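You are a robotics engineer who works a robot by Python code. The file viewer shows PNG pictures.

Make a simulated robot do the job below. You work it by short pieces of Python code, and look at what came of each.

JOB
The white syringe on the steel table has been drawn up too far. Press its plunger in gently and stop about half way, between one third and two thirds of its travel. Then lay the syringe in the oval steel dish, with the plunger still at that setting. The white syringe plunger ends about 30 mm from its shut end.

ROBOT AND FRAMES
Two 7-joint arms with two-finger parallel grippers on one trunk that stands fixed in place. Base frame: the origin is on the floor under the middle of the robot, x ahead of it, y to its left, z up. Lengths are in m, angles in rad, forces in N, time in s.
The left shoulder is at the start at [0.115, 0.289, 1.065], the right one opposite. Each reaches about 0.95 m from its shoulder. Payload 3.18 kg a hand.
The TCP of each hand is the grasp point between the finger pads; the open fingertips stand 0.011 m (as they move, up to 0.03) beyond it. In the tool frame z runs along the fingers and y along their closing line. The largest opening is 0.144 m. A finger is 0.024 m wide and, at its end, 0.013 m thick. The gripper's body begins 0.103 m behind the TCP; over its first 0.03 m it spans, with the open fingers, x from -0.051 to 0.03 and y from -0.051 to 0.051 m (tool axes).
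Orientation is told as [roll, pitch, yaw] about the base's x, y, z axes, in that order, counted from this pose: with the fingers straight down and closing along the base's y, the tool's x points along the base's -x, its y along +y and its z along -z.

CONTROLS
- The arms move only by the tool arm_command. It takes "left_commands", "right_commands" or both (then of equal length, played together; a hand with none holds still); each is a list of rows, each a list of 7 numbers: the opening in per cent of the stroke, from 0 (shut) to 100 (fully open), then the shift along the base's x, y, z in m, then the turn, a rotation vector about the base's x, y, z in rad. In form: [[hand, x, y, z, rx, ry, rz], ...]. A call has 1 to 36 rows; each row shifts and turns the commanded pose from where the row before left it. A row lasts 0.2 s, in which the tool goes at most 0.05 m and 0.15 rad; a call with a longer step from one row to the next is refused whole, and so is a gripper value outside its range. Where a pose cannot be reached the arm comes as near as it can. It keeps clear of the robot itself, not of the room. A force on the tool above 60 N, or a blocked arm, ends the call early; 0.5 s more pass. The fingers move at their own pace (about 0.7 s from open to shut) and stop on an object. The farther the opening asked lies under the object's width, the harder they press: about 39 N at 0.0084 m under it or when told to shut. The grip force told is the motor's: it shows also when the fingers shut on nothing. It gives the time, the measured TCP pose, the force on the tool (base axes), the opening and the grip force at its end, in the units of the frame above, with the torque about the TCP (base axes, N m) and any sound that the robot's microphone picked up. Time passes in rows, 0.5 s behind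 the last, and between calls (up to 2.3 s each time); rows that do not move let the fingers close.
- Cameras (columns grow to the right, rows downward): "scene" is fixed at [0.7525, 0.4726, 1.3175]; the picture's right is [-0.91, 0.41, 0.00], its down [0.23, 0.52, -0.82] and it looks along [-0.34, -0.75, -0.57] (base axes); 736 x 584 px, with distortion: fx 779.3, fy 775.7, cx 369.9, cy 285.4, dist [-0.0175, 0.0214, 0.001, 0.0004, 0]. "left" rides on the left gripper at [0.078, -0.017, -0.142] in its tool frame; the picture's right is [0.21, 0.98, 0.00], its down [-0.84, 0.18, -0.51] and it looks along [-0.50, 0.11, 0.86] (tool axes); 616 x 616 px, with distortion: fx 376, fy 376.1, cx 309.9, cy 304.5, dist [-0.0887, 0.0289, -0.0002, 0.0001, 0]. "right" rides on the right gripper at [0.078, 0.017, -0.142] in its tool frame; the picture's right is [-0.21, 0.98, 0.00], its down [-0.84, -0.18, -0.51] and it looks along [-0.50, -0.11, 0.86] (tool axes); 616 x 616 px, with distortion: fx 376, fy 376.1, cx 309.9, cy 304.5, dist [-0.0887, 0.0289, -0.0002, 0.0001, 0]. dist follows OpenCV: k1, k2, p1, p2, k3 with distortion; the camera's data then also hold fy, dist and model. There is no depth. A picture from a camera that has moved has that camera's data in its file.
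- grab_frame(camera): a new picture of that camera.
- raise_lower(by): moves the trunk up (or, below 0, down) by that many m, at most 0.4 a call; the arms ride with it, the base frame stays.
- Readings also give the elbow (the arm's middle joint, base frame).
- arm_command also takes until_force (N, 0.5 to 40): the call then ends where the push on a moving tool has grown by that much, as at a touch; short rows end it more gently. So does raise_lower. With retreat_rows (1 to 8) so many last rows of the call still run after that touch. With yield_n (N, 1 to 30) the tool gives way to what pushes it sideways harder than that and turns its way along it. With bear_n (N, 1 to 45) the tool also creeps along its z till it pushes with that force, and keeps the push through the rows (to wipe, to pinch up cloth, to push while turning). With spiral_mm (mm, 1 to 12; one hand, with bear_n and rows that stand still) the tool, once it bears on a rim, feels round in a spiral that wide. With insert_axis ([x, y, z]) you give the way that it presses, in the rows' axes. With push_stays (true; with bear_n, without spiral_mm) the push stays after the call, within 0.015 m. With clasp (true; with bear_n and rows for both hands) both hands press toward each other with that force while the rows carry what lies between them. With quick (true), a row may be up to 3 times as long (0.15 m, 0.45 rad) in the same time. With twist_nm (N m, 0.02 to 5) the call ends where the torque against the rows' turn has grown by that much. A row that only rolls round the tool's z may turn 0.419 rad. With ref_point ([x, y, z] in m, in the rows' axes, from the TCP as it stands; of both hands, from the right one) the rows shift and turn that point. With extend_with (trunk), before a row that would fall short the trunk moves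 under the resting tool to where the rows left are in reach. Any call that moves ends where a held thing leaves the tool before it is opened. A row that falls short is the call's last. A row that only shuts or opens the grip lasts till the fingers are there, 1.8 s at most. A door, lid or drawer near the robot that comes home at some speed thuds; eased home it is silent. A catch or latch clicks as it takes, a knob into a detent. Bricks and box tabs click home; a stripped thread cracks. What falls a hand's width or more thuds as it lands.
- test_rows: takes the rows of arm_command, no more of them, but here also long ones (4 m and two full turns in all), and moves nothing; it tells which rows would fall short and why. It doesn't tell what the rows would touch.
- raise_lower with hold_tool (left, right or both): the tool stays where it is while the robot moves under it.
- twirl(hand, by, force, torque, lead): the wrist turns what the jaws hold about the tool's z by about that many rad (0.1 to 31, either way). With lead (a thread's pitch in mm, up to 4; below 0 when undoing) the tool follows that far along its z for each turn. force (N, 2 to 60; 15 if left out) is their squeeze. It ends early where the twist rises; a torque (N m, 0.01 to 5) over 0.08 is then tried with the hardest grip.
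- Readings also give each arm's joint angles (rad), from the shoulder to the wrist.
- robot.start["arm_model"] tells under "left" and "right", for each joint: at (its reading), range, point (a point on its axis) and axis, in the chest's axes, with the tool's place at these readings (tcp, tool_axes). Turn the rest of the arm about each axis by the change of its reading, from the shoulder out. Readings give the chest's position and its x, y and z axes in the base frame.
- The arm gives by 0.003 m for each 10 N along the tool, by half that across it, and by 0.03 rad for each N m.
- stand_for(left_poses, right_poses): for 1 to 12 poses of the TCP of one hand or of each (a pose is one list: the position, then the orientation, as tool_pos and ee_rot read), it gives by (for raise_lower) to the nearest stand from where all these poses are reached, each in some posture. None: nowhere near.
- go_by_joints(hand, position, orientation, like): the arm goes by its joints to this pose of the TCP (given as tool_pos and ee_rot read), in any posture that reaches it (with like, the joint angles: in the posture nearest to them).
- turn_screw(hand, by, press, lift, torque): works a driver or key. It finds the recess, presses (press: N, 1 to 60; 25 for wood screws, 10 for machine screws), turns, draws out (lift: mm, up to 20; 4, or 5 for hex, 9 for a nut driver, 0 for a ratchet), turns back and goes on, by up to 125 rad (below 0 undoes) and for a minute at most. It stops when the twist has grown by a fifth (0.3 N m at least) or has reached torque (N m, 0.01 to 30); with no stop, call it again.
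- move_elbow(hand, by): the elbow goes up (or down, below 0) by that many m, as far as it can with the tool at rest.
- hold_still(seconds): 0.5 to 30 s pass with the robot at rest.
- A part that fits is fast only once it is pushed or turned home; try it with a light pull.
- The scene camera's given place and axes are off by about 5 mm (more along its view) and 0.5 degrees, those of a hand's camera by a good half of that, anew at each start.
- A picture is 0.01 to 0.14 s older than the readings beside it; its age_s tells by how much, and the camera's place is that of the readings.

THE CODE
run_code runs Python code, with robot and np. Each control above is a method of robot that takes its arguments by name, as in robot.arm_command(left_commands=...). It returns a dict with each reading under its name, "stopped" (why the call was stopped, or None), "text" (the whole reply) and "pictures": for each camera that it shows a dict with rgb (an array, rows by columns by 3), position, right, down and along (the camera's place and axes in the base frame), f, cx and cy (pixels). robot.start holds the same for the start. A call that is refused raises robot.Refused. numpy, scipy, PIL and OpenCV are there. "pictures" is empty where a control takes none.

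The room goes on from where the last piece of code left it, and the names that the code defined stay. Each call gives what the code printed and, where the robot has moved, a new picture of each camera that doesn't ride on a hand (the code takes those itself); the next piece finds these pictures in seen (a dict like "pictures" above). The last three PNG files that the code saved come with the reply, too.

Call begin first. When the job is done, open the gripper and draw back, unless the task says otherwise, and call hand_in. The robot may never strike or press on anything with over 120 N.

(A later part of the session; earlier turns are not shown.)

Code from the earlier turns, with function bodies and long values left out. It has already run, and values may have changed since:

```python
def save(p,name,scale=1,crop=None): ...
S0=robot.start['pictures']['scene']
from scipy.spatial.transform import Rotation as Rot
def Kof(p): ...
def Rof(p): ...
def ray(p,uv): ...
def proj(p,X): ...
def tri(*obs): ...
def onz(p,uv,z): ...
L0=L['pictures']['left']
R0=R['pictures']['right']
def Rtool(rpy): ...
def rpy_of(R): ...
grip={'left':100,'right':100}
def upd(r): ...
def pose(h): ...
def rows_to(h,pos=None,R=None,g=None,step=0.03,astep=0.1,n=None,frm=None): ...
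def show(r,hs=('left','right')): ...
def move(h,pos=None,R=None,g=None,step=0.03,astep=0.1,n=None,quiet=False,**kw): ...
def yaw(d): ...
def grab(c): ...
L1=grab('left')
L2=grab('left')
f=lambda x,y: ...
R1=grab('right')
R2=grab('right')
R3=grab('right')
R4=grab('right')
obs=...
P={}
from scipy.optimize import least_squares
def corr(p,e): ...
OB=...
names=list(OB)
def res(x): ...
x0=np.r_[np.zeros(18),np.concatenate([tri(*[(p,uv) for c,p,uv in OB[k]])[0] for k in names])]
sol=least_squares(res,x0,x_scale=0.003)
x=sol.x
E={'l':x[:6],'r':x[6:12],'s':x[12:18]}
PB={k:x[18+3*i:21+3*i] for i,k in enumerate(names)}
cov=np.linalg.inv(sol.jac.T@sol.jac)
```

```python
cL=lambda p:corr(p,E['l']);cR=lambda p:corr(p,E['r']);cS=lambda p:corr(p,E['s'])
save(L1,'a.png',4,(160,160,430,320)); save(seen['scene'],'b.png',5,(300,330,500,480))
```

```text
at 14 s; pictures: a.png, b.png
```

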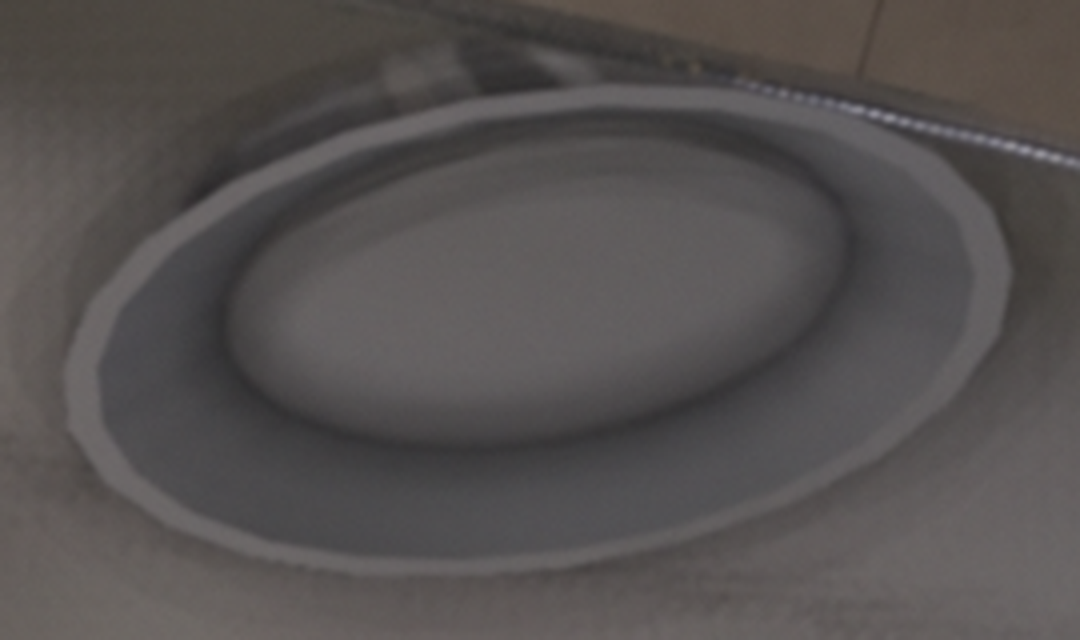

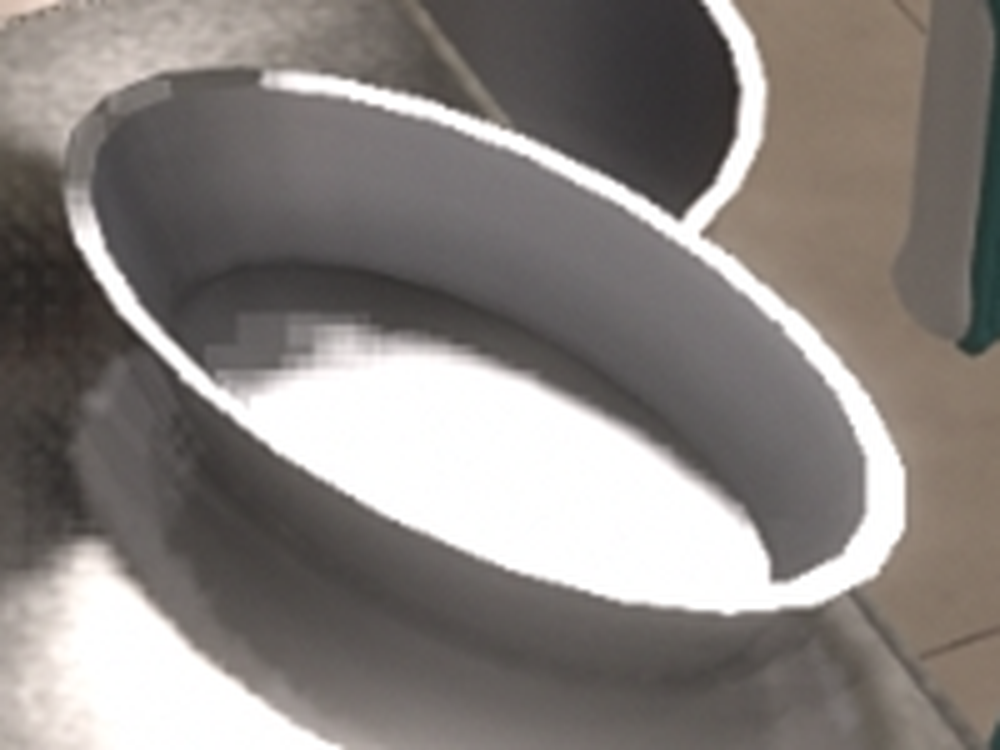

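```python
a=lambda x,y:(160+x/4-.5,160+y/4-.5); b=lambda x,y:(300+x/5-.5,330+y/5-.5)
rimL=[a(*q) for q in [(100,375),(122,315),(175,255),(250,200),(345,155),(450,125),(620,106),(750,115),(880,155),(945,205),(971,270),(963,330),(925,395),(850,450),(730,505),(580,545),(440,558),(300,545),(180,500),(115,440)]]
rimS=[b(*q) for q in [(93,190),(105,135),(160,100),(260,86),(400,112),(560,178),(700,255),(800,345),(860,440),(862,515),(820,565),(730,595),(130,295)]]
floorL=[a(*q) for q in [(222,315),(250,250),(330,190),(450,140),(600,118),(730,130),(820,180),(852,240),(820,315),(720,385),(590,432),(470,447),(350,435),(260,385)]]
def fitell(sets,z=None):
    def r(x):
        out=[]
        zz=x[5] if z is None else z
        for p,pts in sets:
            for uv in pts:
                X=onz(p,uv,zz)[:2]-x[:2];c,s=np.cos(x[4]),np.sin(x[4])
                out.append((np.hypot((X[0]*c+X[1]*s)/x[2],(-X[0]*s+X[1]*c)/x[3])-1)*np.sqrt(x[2]*x[3]))
        return out
    s=least_squares(r,[0.515,0,0.09,0.05,2.0,0.83]);return s.x,np.std(s.fun)
print(fitell([(cL(L1),rimL),(cS(S0),rimS)]))
print(fitell([(cL(L1),floorL)],0.798))
```

```text
(array([ 0.5052, -0.0036,  0.0872,  0.0453,  1.9598,  0.8302]), np.float64(0.0006121063512747065))
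(array([ 0.5044, -0.0037,  0.0686,  0.0353,  1.9698,  0.83  ]), np.float64(0.0004493909079908485))
at 14 s; pictures: none, as the robot has not moved
```

```python
u=(PB['thumb']-PB['tip']);u[2]=0;u/=np.linalg.norm(u);ya=np.degrees(np.arctan2(u[1],u[0]))-180
fl=(PB['flA']+PB['flB'])/2;G=fl-0.022*u;print(u,ya,G)
move('right',[G[0],G[1],0.86],yaw(ya),g=35,step=0.01)
upd(robot.hold_still(seconds=0.5));print(pose('right'))
R5=grab('right'); save(R5,'r5.png',1.5)
```

```text
[0.43   0.9028 0.    ] -115.46998392741547 [ 0.6767 -0.0889  0.819 ]
t 15.7 stopped None
right [0.6763, -0.0904, 0.8587] [0.001, 0.0, -2.015] F [-0.4, 0.9, 0.3] M [0.0, -0.01, -0.03] gap 0.0507 0.0 q [1.923, 0.274, -1.491, 1.288, -2.257, 2.047, -0.799] el [0.4748, -0.3576, 1.0762]
  > right joints allow a turn about the tool's z of: [4.014, -2.269]
(array([ 0.6763, -0.0903,  0.8586]), array([[ 0.4297,  0.903 ,  0.0009],
       [ 0.903 , -0.4297, -0.0004],
       [ 0.    ,  0.001 , -1.    ]]))
at 16 s; pictures: scene, r5.png
```

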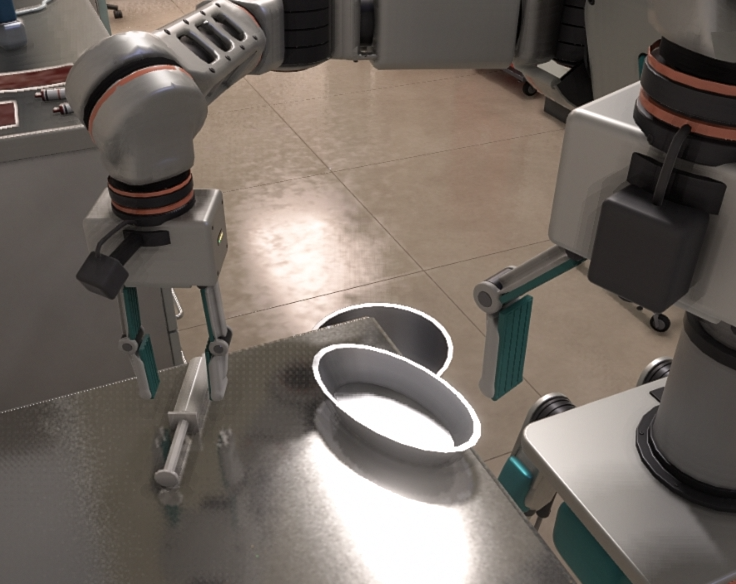

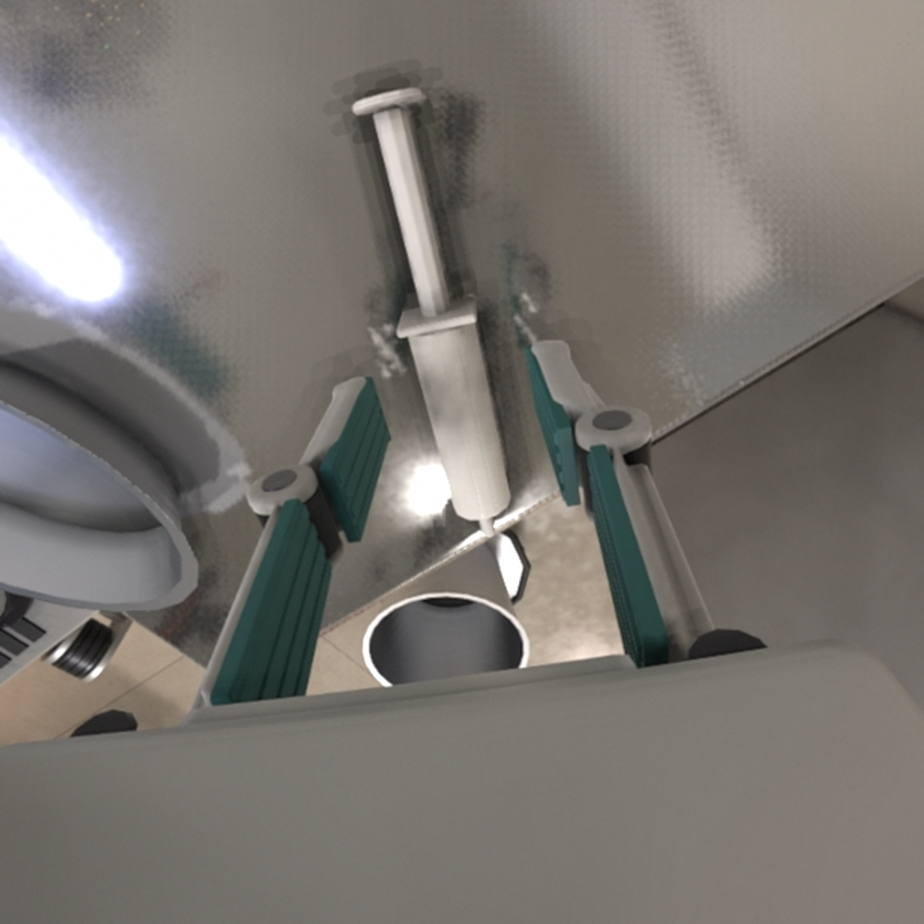

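```python
move('right',[G[0],G[1],0.835],yaw(ya),step=0.006,until_force=3)
rows=[[35,0,0,-0.0015,0,0,0]]*12+[[35,0,0,0.003,0,0,0]]
r=upd(robot.arm_command(right_commands=rows,until_force=2.5,retreat_rows=1));show(r,('right',))
R6=grab('right'); save(R6,'r6.png',1.5)
```

```text
t 17.7 stopped None
right [0.6789, -0.0895, 0.8354] [0.003, 0.0, -2.015] F [1.6, 0.0, 0.3] M [-0.01, -0.01, -0.02] gap 0.0505 0.0 q [1.885, 0.271, -1.497, 1.285, -2.265, 2.007, -0.78] el [0.4729, -0.3571, 1.0651]
  > right joints allow a turn about the tool's z of: [4.014, -2.269]
t 20.0 stopped None
right [0.6809, -0.0887, 0.8334] [0.003, 0.0, -2.015] F [1.1, 0.2, 0.4] M [-0.01, 0.03, -0.01] gap 0.0507 0.0 q [1.881, 0.272, -1.499, 1.283, -2.265, 2.002, -0.778] el [0.4742, -0.3549, 1.0654]
  > right joints allow a turn about the tool's z of: [4.014, -2.269]
  > a touch in row 6; it went on from row 13
at 20 s; pictures: scene, r6.png
```

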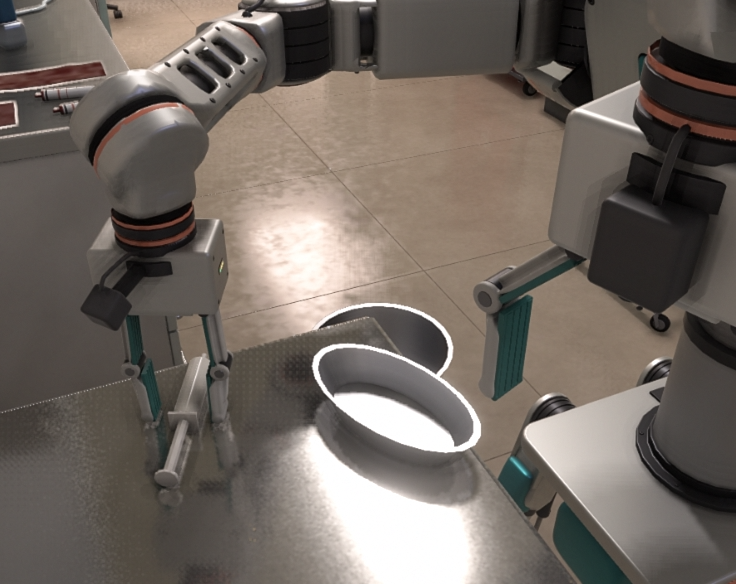

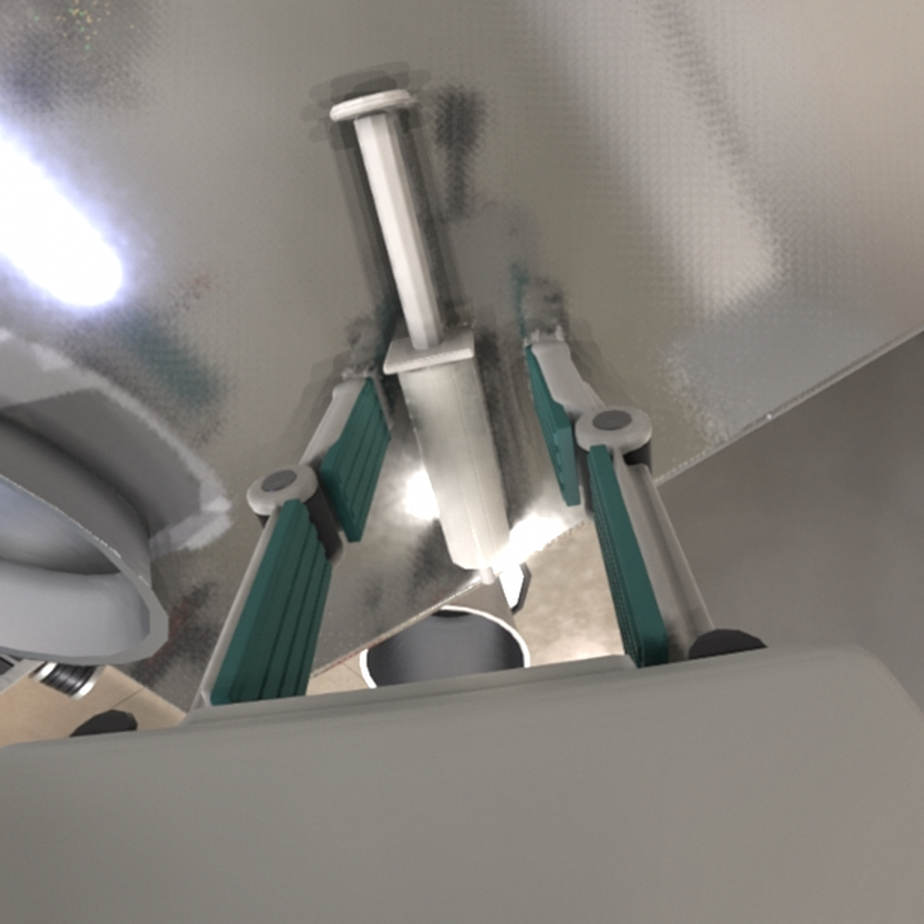

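```python
move('right',[G[0],G[1]-0.001,0.8334],None,n=2)
R7=grab('right'); save(R7,'r7.png',1.5)
```

```text
t 20.8 stopped None
right [0.6743, -0.0902, 0.8323] [0.003, 0.0, -2.013] F [-0.7, -0.2, 0.6] M [-0.03, -0.02, 0.03] gap 0.0507 0.0 q [1.88, 0.283, -1.497, 1.309, -2.265, 2.004, -0.764] el [0.4702, -0.3608, 1.0642]
  > right joints allow a turn about the tool's z of: [4.014, -2.269]
at 21 s; pictures: scene, r7.png
```

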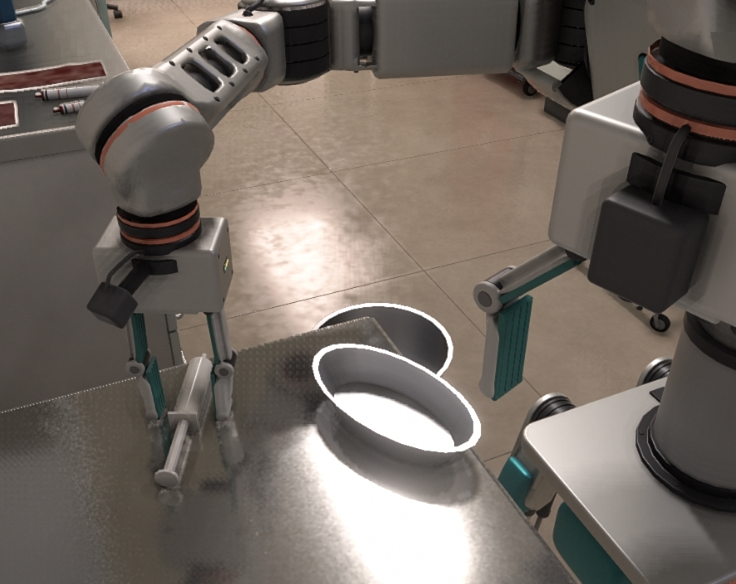

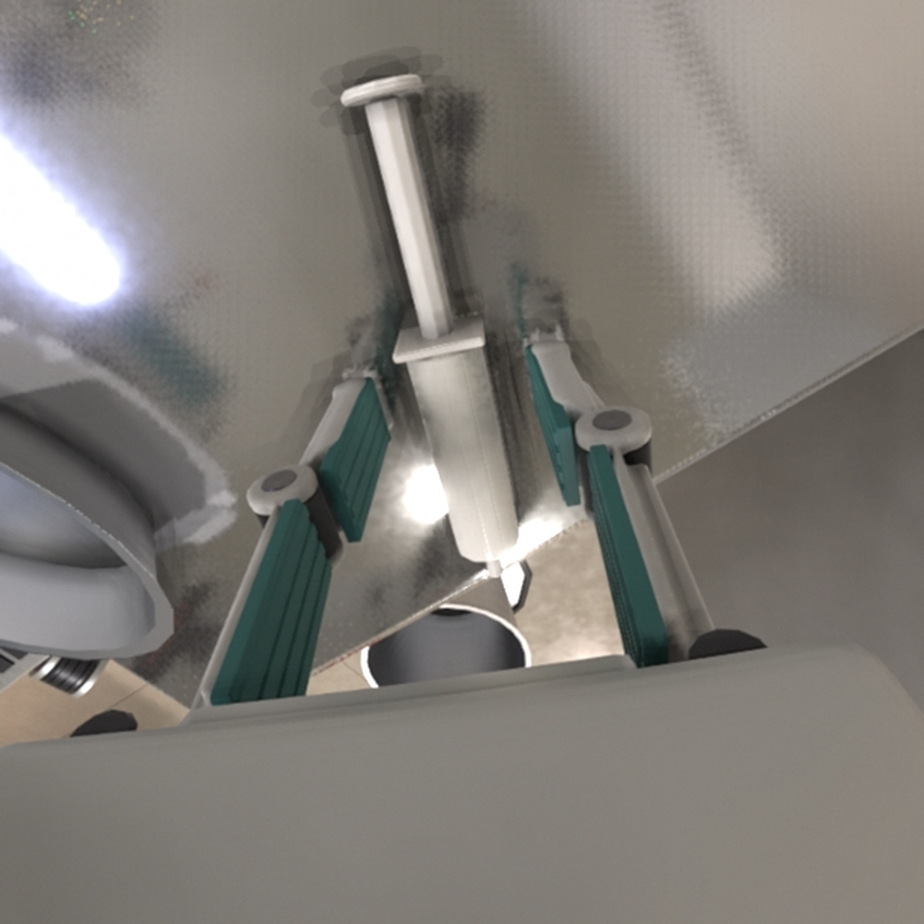

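```python
rows=[[30,0,0,0.001,0,0,0],[24,0,0,0,0,0,0],[20,0,0,0,0,0,0],[16,0,0,0,0,0,0],[12.5,0,0,0,0,0,0],[12.5,0,0,0,0,0,0]]
grip['right']=12.5
r=upd(robot.arm_command(right_commands=rows));show(r,('right',))
R8=grab('right'); save(R8,'r8.png',1.5)
```

```text
t 22.4 stopped None
right [0.6748, -0.09, 0.8357] [0.004, 0.0, -2.024] F [0.6, -0.3, 0.5] M [0.01, 0.03, -0.01] gap 0.0243 20.1 q [1.883, 0.283, -1.497, 1.311, -2.265, 2.005, -0.757] el [0.4732, -0.3598, 1.0638]
  > right joints allow a turn about the tool's z of: [4.014, -2.269]
at 22 s; pictures: scene, r8.png
```

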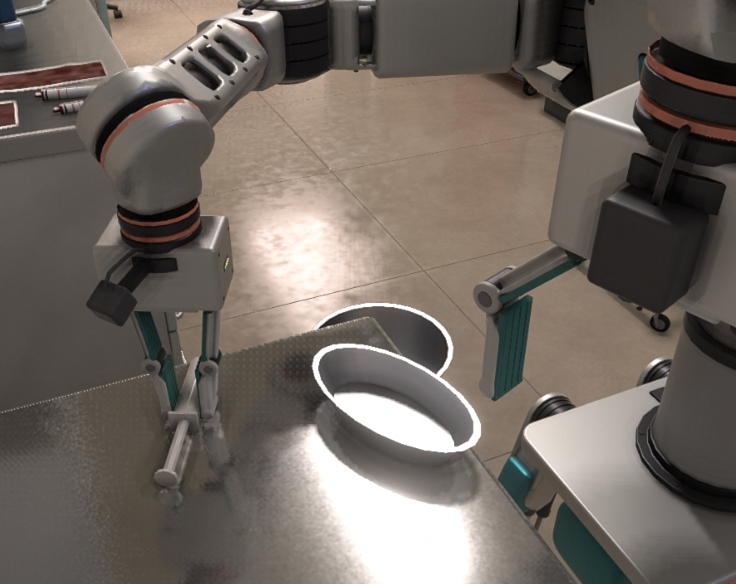

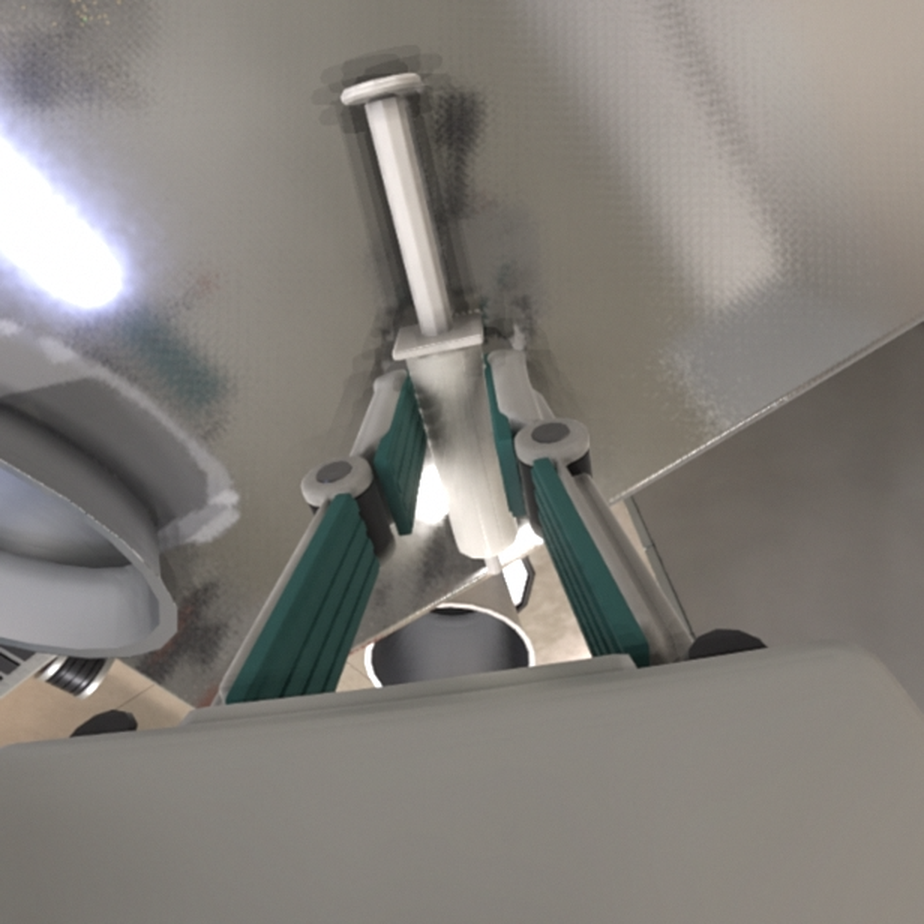

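```python
Pg,Rg=pose('right')
r=move('right',Pg+[0,0,0.025],None,step=0.006)
R9=grab('right'); save(R9,'r9.png',1.5)
```

```text
t 23.9 stopped None
right [0.675, -0.0906, 0.8606] [0.004, 0.0, -2.022] F [-0.3, 0.8, -0.6] M [-0.02, -0.01, 0.0] gap 0.0243 20.9 q [1.929, 0.281, -1.499, 1.304, -2.244, 2.037, -0.777] el [0.4741, -0.3611, 1.0801]
  > right joints allow a turn about the tool's z of: [4.014, -2.269]
at 24 s; pictures: scene, r9.png
```

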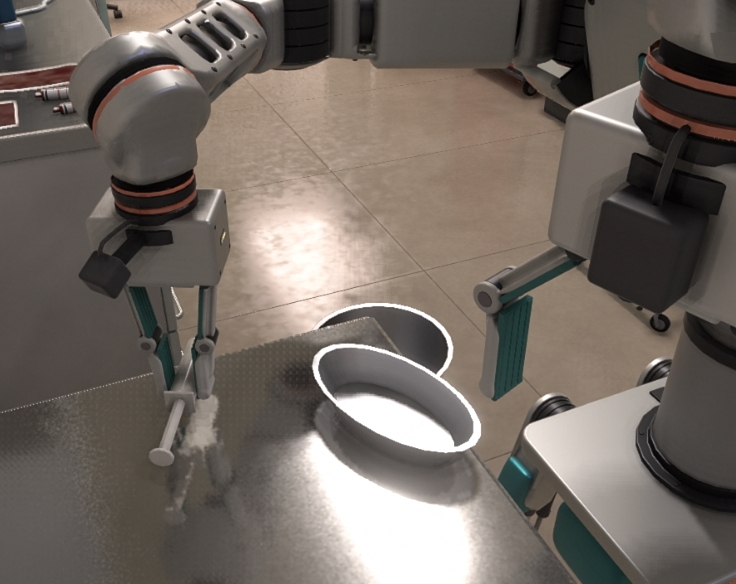

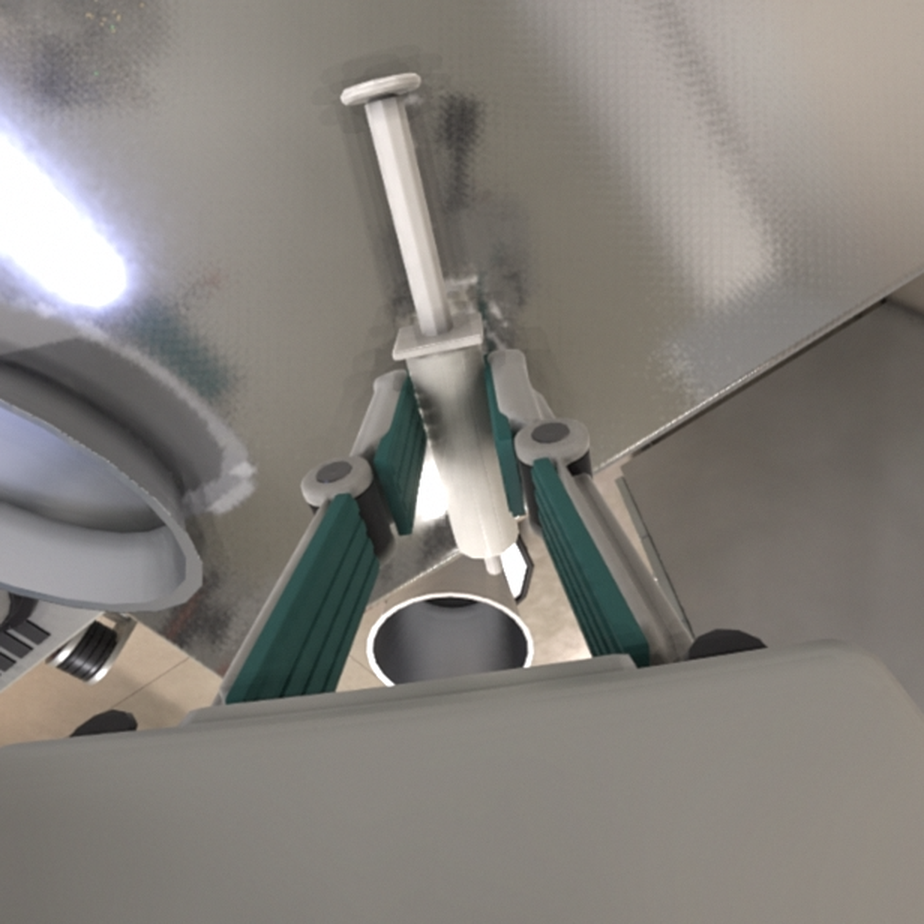

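```python
r=move('right',[0.63,-0.08,0.95],yaw(-90),step=0.015,astep=0.06)
RLp=Rot.from_euler('x',-np.pi/2).as_matrix()@yaw(0)
rows=rows_to('left',[0.63,0.13,0.96],RLp,g=0,step=0.02,astep=0.08)
print(robot.test_rows(left_commands=rows)['text'])
```

```text
t 25.9 stopped None
right [0.6297, -0.0778, 0.9483] [-0.006, 0.004, -1.572] F [-0.6, 0.0, -0.8] M [0.01, 0.0, -0.01] gap 0.0243 20.2 q [2.114, 0.304, -1.524, 1.415, -2.101, 2.122, -1.166] el [0.4644, -0.3685, 1.1417]
  > right joints allow a turn about the tool's z of: [4.538, -1.92]
left hand would fall short: row 20 (row 20: joint 7 at its end (1 is at the shoulder); short by 0.009 m and 0.07 rad; another posture of the arm reaches the last pose; with extend_with the robot looks for a place from which the rows are in reach)
at 26 s; pictures: scene
```

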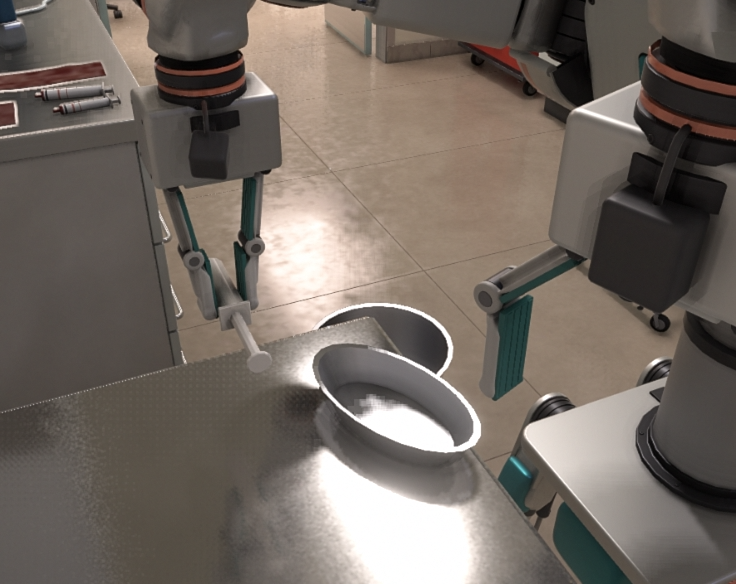

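```python
Rx=lambda d:Rot.from_euler('x',np.radians(d)).as_matrix()
Rmid=Rx(-45)@yaw(100);Pmid=np.array([0.58,0.21,1.0]);RLp=Rx(-90)@yaw(180)
r1=rows_to('left',Pmid,Rmid,g=0,step=0.02,astep=0.11)
r2=rows_to('left',[0.63,0.12,0.94],RLp,g=0,step=0.02,astep=0.11,frm=(Pmid,Rmid))
print(len(r1),len(r2),robot.test_rows(left_commands=r1+r2+[[0,0,-0.12,-0.015,0,0,0]])['text'])
```

```text
15 15 every row is in reach
at 26 s; pictures: scene
```

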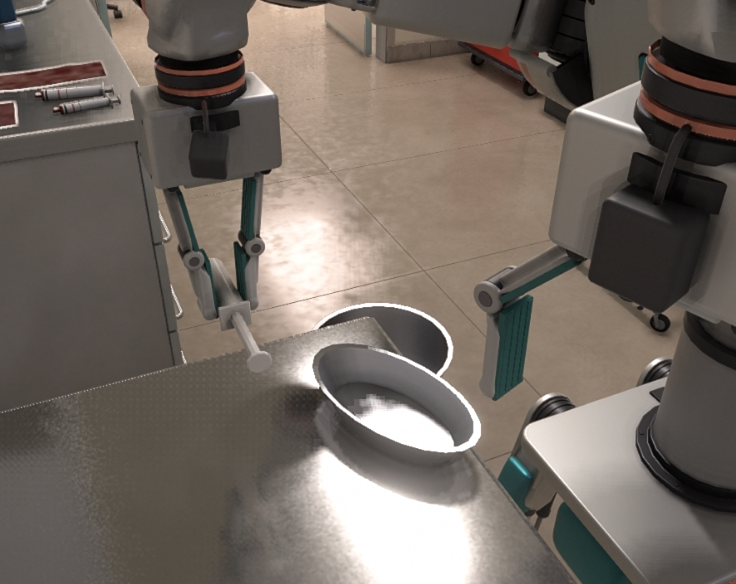

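```python
move('left',Pmid,Rmid,g=0,step=0.02,astep=0.11)
move('left',[0.63,0.12,0.94],RLp,g=0,step=0.02,astep=0.11)
L3=grab('left'); save(L3,'l3.png',1.5)
R10=grab('right'); save(R10,'r10.png',1.5)
```

```text
t 29.3 stopped None
left [0.5802, 0.2102, 1.0009] [0.169, 0.768, 1.81] F [0.5, 0.2, -0.4] M [0.0, 0.02, -0.01] gap 0.0 27.0 q [1.864, 1.026, -1.22, 1.782, -1.433, 1.59, -1.084] el [0.3302, 0.5851, 1.0701]
  > left joints allow a turn about the tool's z of: [1.92, -4.014]
t 32.9 stopped None
left [0.6309, 0.1207, 0.9396] [1.575, -0.003, 3.142] F [0.5, 0.2, -0.7] M [-0.01, -0.01, -0.04] gap 0.0 26.8 q [1.34, 0.862, -1.117, 1.581, -0.653, 1.098, -0.274] el [0.3417, 0.5478, 0.943]
  > left joints allow a turn about the tool's z of: [2.967, -4.189]
at 33 s; pictures: scene, l3.png, r10.png
```

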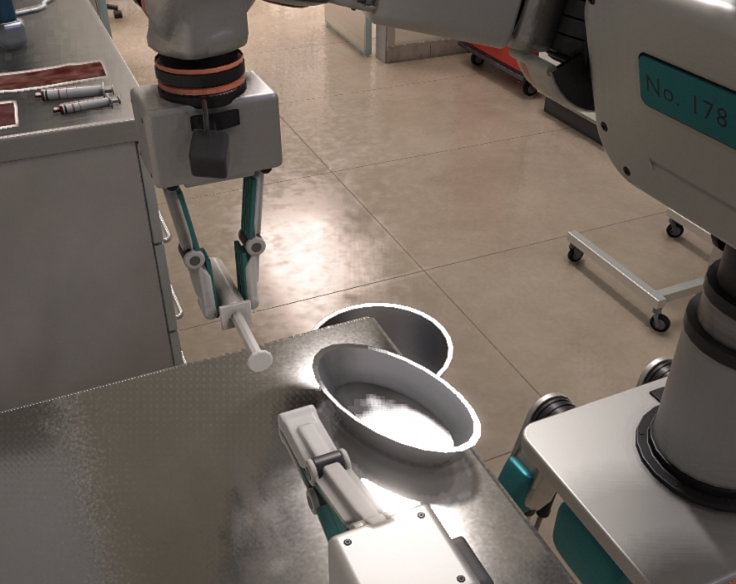

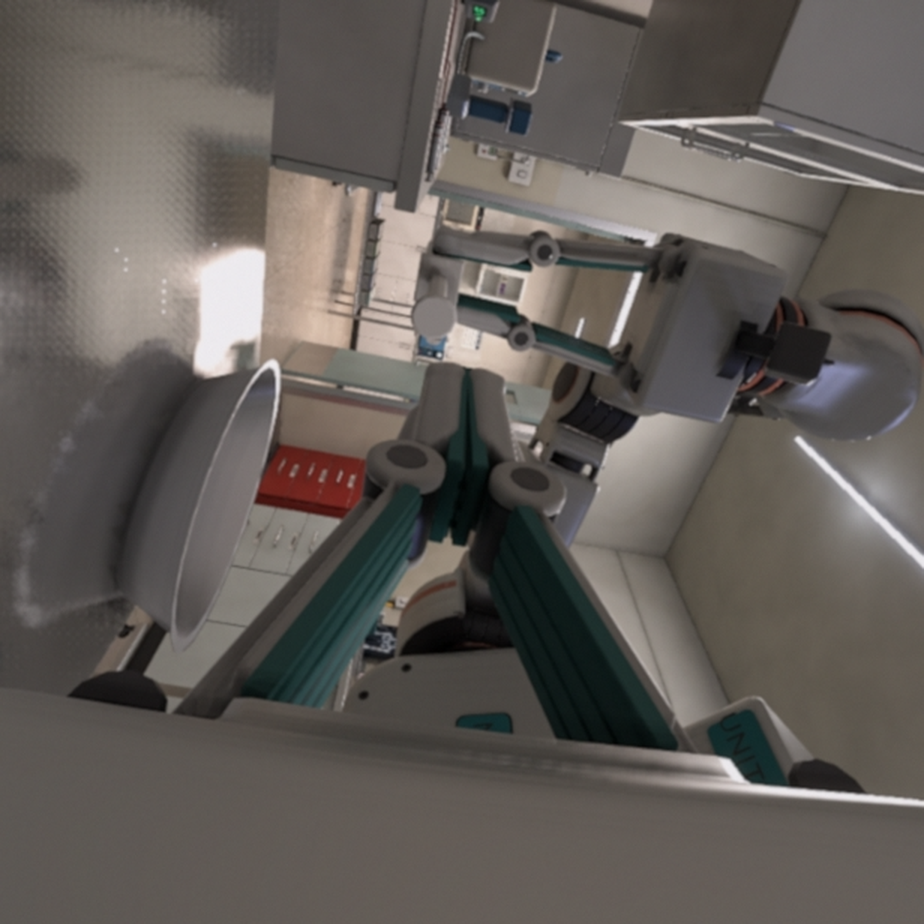

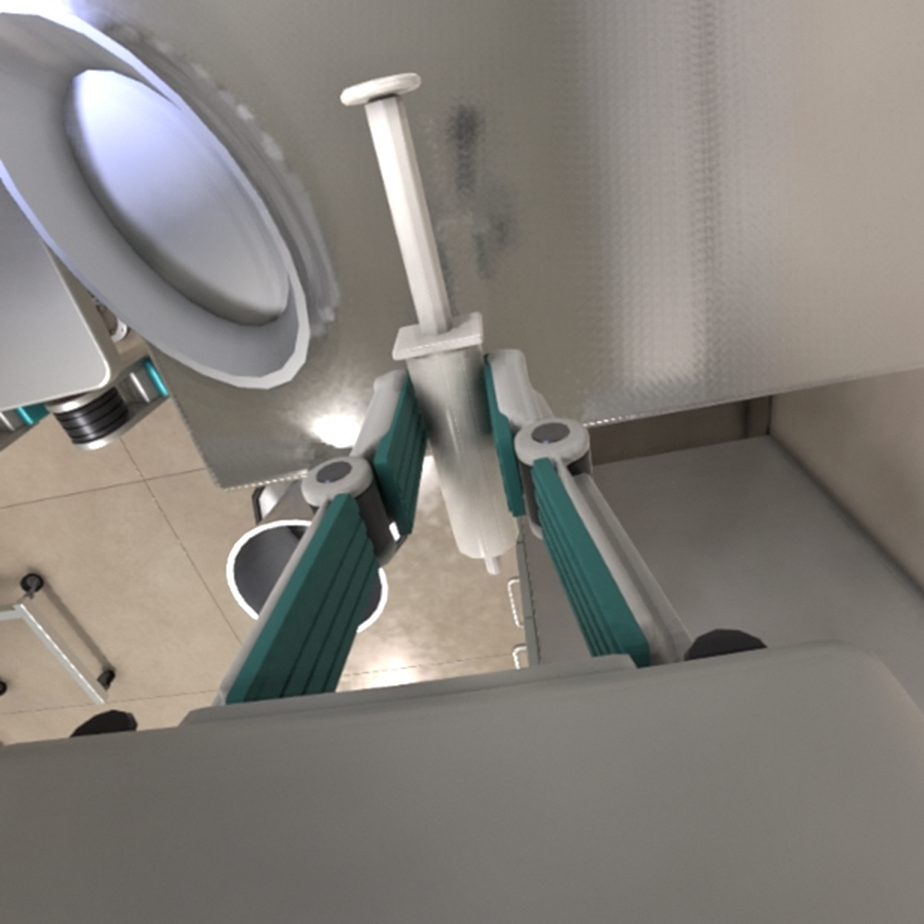

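```python
S1=seen['scene']
T,e=tri((cL(L3),f(434,318)),(cR(R10),f(381,89)),(cS(S1),(259.5,361.5)));print('thumb',T,e)
A,e=tri((cR(R10),f(394,355)),(cS(S1),(250,303)));print('flA',A,e)
B,e=tri((cR(R10),f(483,340)),(cS(S1),(218.5,309)));print('flB',B,e)
Pr,Rr=pose('right');print('in tool',Rr.T@(T-Pr),Rr.T@((A+B)/2-Pr))
print('from grasp',[Rg.T@(PB[k]-Pg) for k in ('thumb','tip')],Rg.T@(fl-Pg))
save(R10,'a.png',4,(200,30,360,270)); save(L3,'b.png',6,(240,140,400,290)); save(S1,'c.png',6,(180,250,330,450))
```

```text
thumb [0.6307 0.0132 0.9259] [array([-1.5, -1. ]), array([-1. , -2.5]), array([-0.1, -1.7])]
flA [ 0.6163 -0.0571  0.9304] [array([ 0.2, -0. ]), array([ 0.1, -0.1])]
flB [ 0.6437 -0.0575  0.9317] [array([-0.3,  0. ]), array([-0.2, -0. ])]
in tool [0.0917 0.0004 0.0246] [ 0.0212 -0.0003  0.0191]
from grasp [array([0.0922, 0.0002, 0.0267]), array([-0.0735,  0.0016,  0.0261])] [0.0238 0.0009 0.0167]
at 33 s; pictures: a.png, b.png, c.png
```

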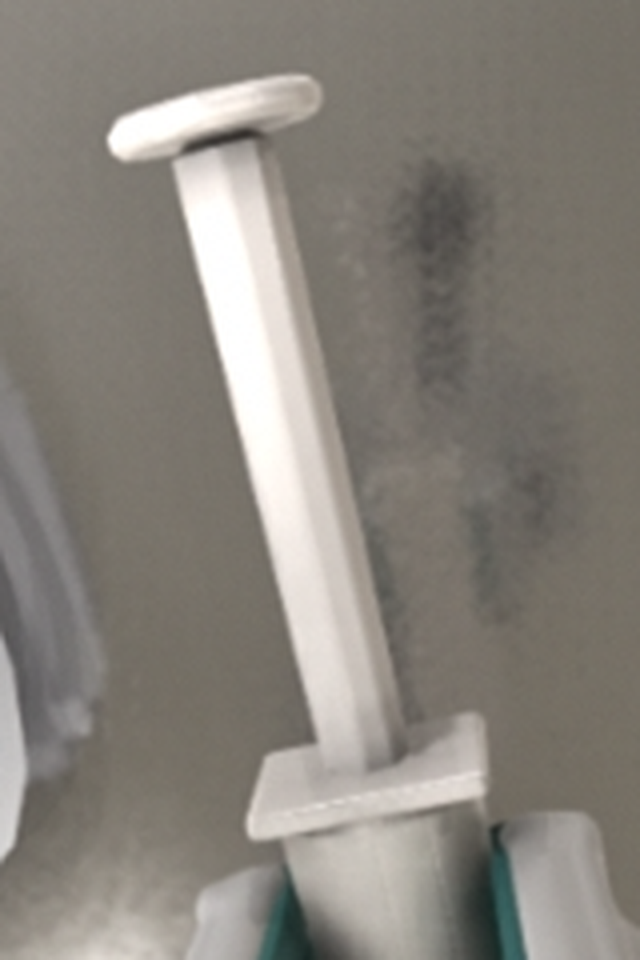

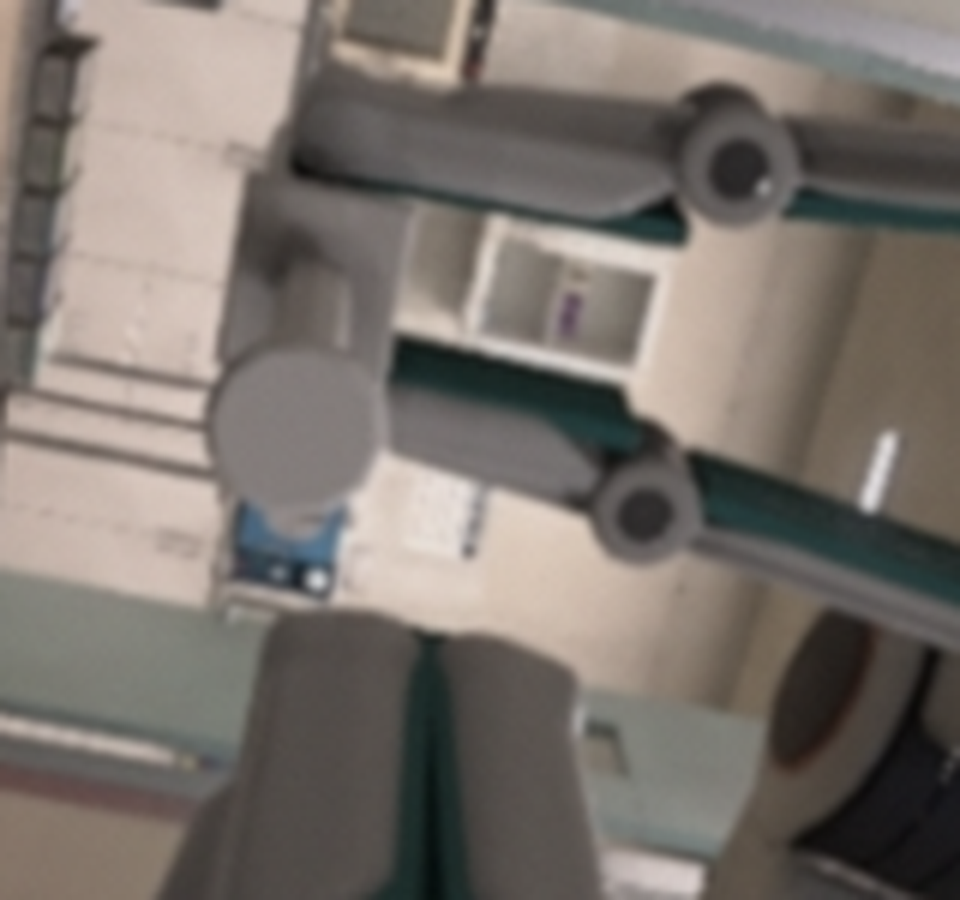

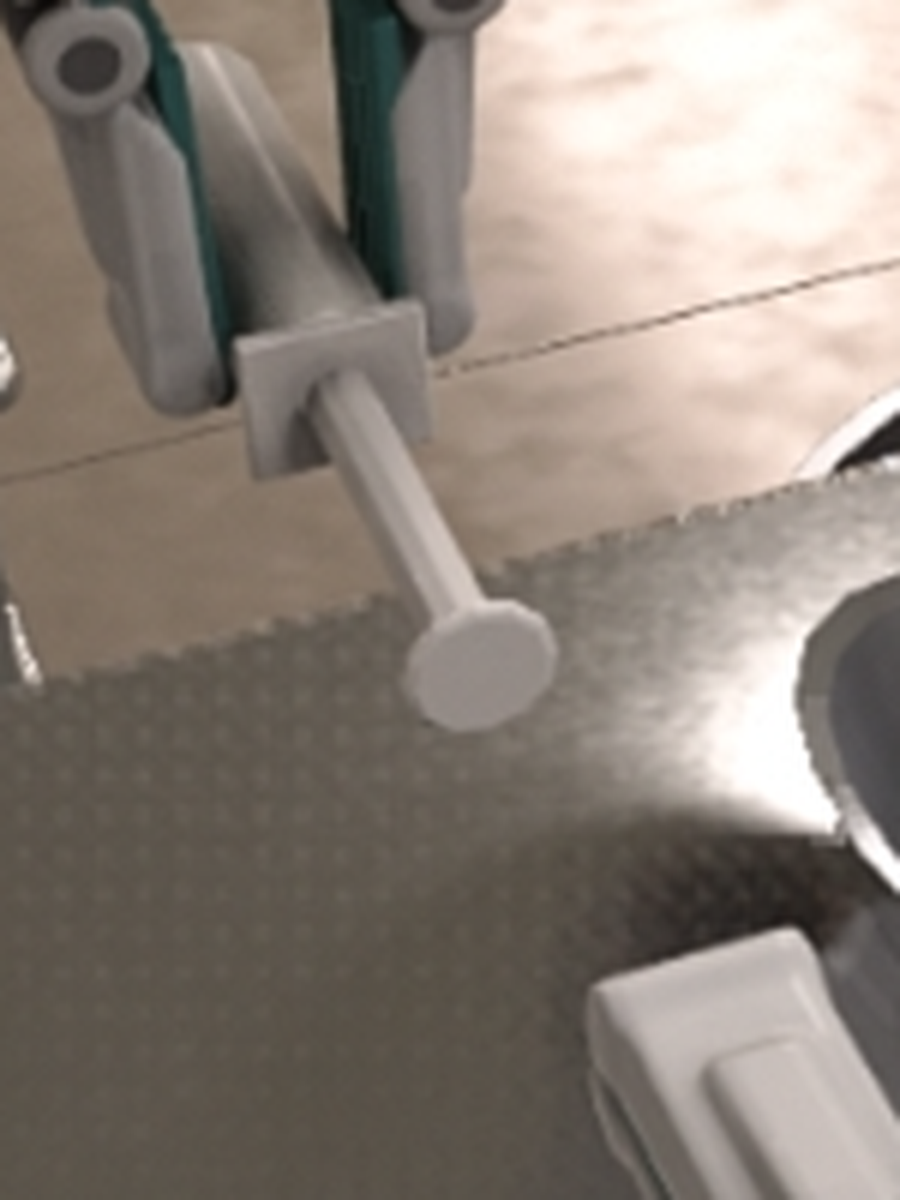

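```python
move('left',[0.6305,0.058,0.925],RLp,step=0.008)
L4=grab('left'); save(L4,'l4.png',3,(200,150,420,370))
R11=grab('right'); save(R11,'r11.png',3,(150,0,400,300))
print(pose('left'),pose('right'))
```

```text
t 35.1 stopped None
left [0.631, 0.0591, 0.9246] [1.568, 0.002, 3.14] F [-0.3, -0.8, 0.6] M [0.0, 0.03, -0.03] gap 0.0 27.0 q [1.339, 0.752, -1.148, 1.588, -0.679, 0.967, -0.216] el [0.3643, 0.5137, 0.927]
  > left joints allow a turn about the tool's z of: [2.967, -4.189]
(array([0.631 , 0.0591, 0.9246]), array([[ 1.    , -0.002 , -0.0016],
       [-0.0016, -0.0028, -1.    ],
       [ 0.002 ,  1.    , -0.0028]])) (array([ 0.6305, -0.0787,  0.9498]), array([[ 0.0012,  1.    , -0.006 ],
       [ 1.    , -0.0012,  0.004 ],
       [ 0.004 , -0.006 , -1.    ]]))
at 35 s; pictures: scene, l4.png, r11.png
```

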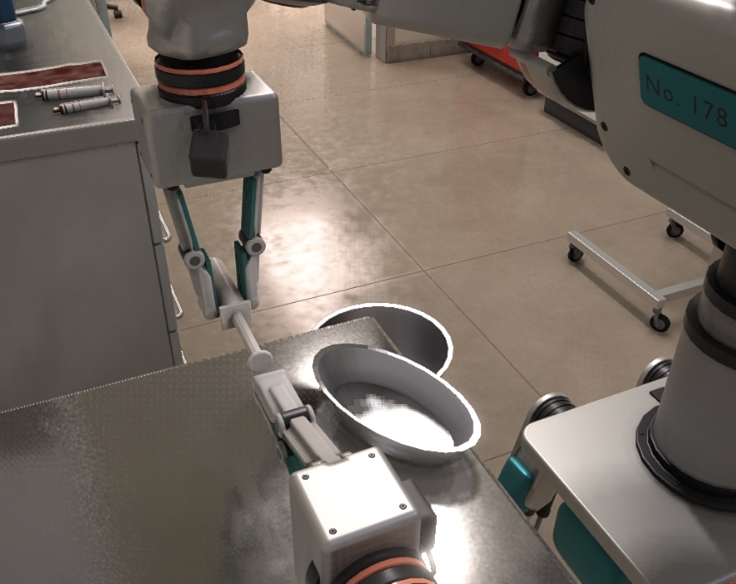

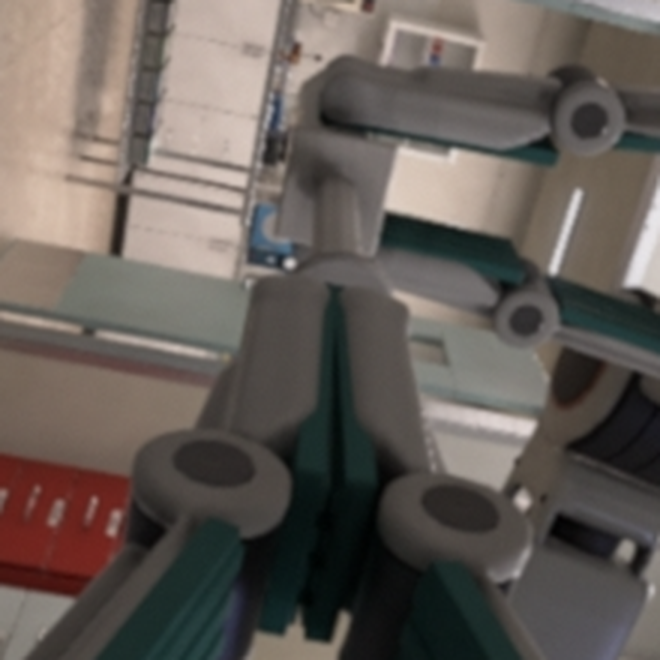

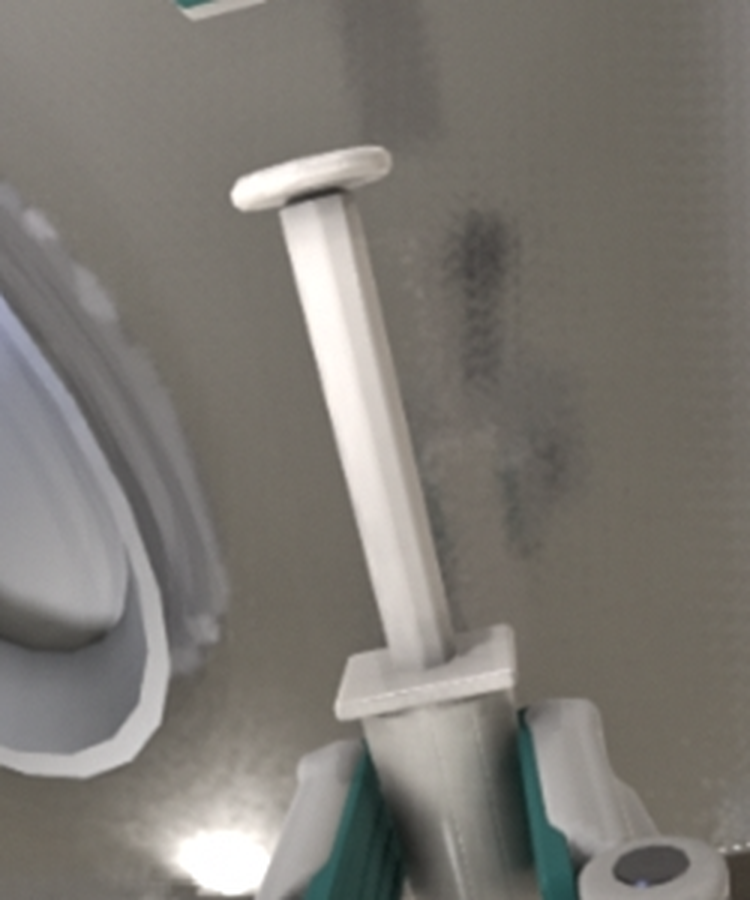

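```python
def push(d,n,dx=0,dz=0,**kw):
    rows=[[0,dx/n,-d/n,dz/n,0,0,0]]*n+[[0,0,0,0,0,0,0]]*3
    r=upd(robot.arm_command(left_commands=rows,**kw))
    print('L',r['left_tool_pos'],r['left_force'],'R',r['right_tool_pos'],r['right_force'],r['right_moment'],r['right_finger_gap'],r['right_finger_force'],r['stopped'])
    for l in r['text'].split('\n'):
        if not l.startswith(('left','right','clock','chest','trunk travel')): print('  >',l)
    return r
push(0,1)
push(0.011,8)
L4=grab('left'); save(L4,'l4.png',3,(200,150,420,370))
R11=grab('right'); save(R11,'r11.png',3,(150,0,400,300))
```

```text
L [0.6312, 0.0593, 0.9247] [-0.4, -0.4, 0.1] R [0.6305, -0.0786, 0.9498] [0.0, -0.1, -0.3] [0.02, 0.02, 0.0] 0.0243 20.3 None
L [0.6294, 0.0455, 0.9233] [0.4, -0.7, -0.7] R [0.6304, -0.0786, 0.9498] [0.1, 0.0, -0.6] [-0.01, 0.0, 0.0] 0.0243 20.3 None
at 38 s; pictures: scene, l4.png, r11.png
```

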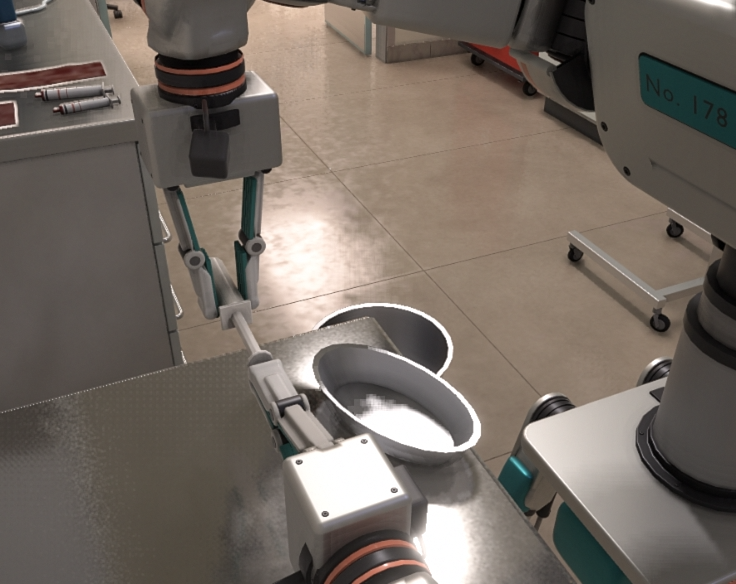

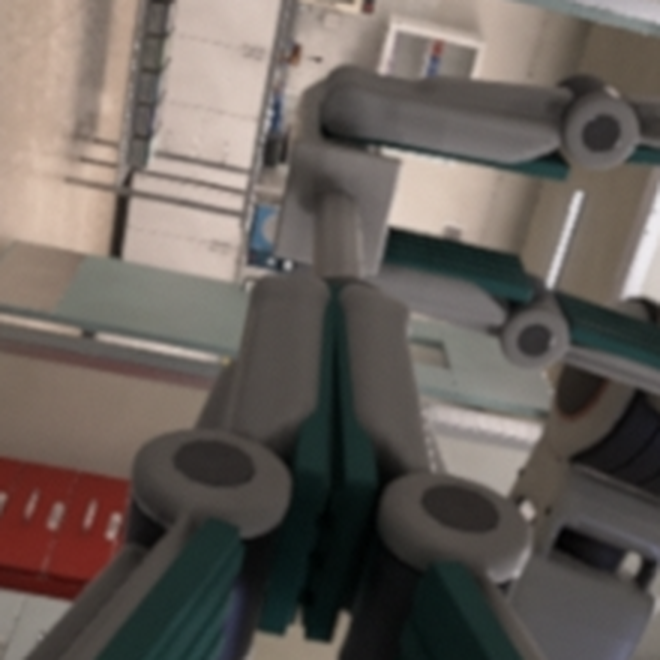

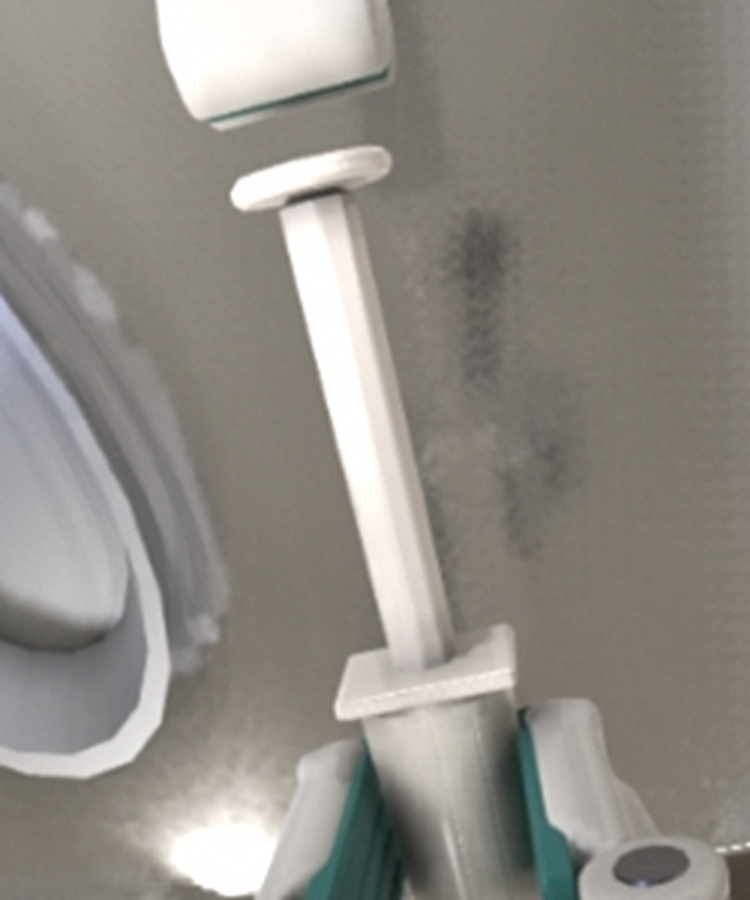

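```python
push(0.005,5,dx=0.0005,dz=0.001)
Ra=grab('right'); save(Ra,'a.png',3,(150,0,400,300))
push(0.005,8)
Rb=grab('right'); save(Rb,'b.png',3,(150,0,400,300))
L4=grab('left'); save(L4,'l4.png',3,(200,150,420,370))
```

```text
L [0.6303, 0.0418, 0.9261] [-0.4, -0.1, -0.1] R [0.6305, -0.0786, 0.9498] [-0.2, 0.4, -0.1] [-0.02, 0.02, -0.03] 0.0243 20.6 None
L [0.6296, 0.0376, 0.9258] [-0.2, 1.8, 0.2] R [0.6304, -0.0788, 0.9498] [-0.2, -1.5, -1.2] [0.01, 0.0, -0.03] 0.0243 20.5 None
at 42 s; pictures: scene, a.png, b.png, l4.png
```

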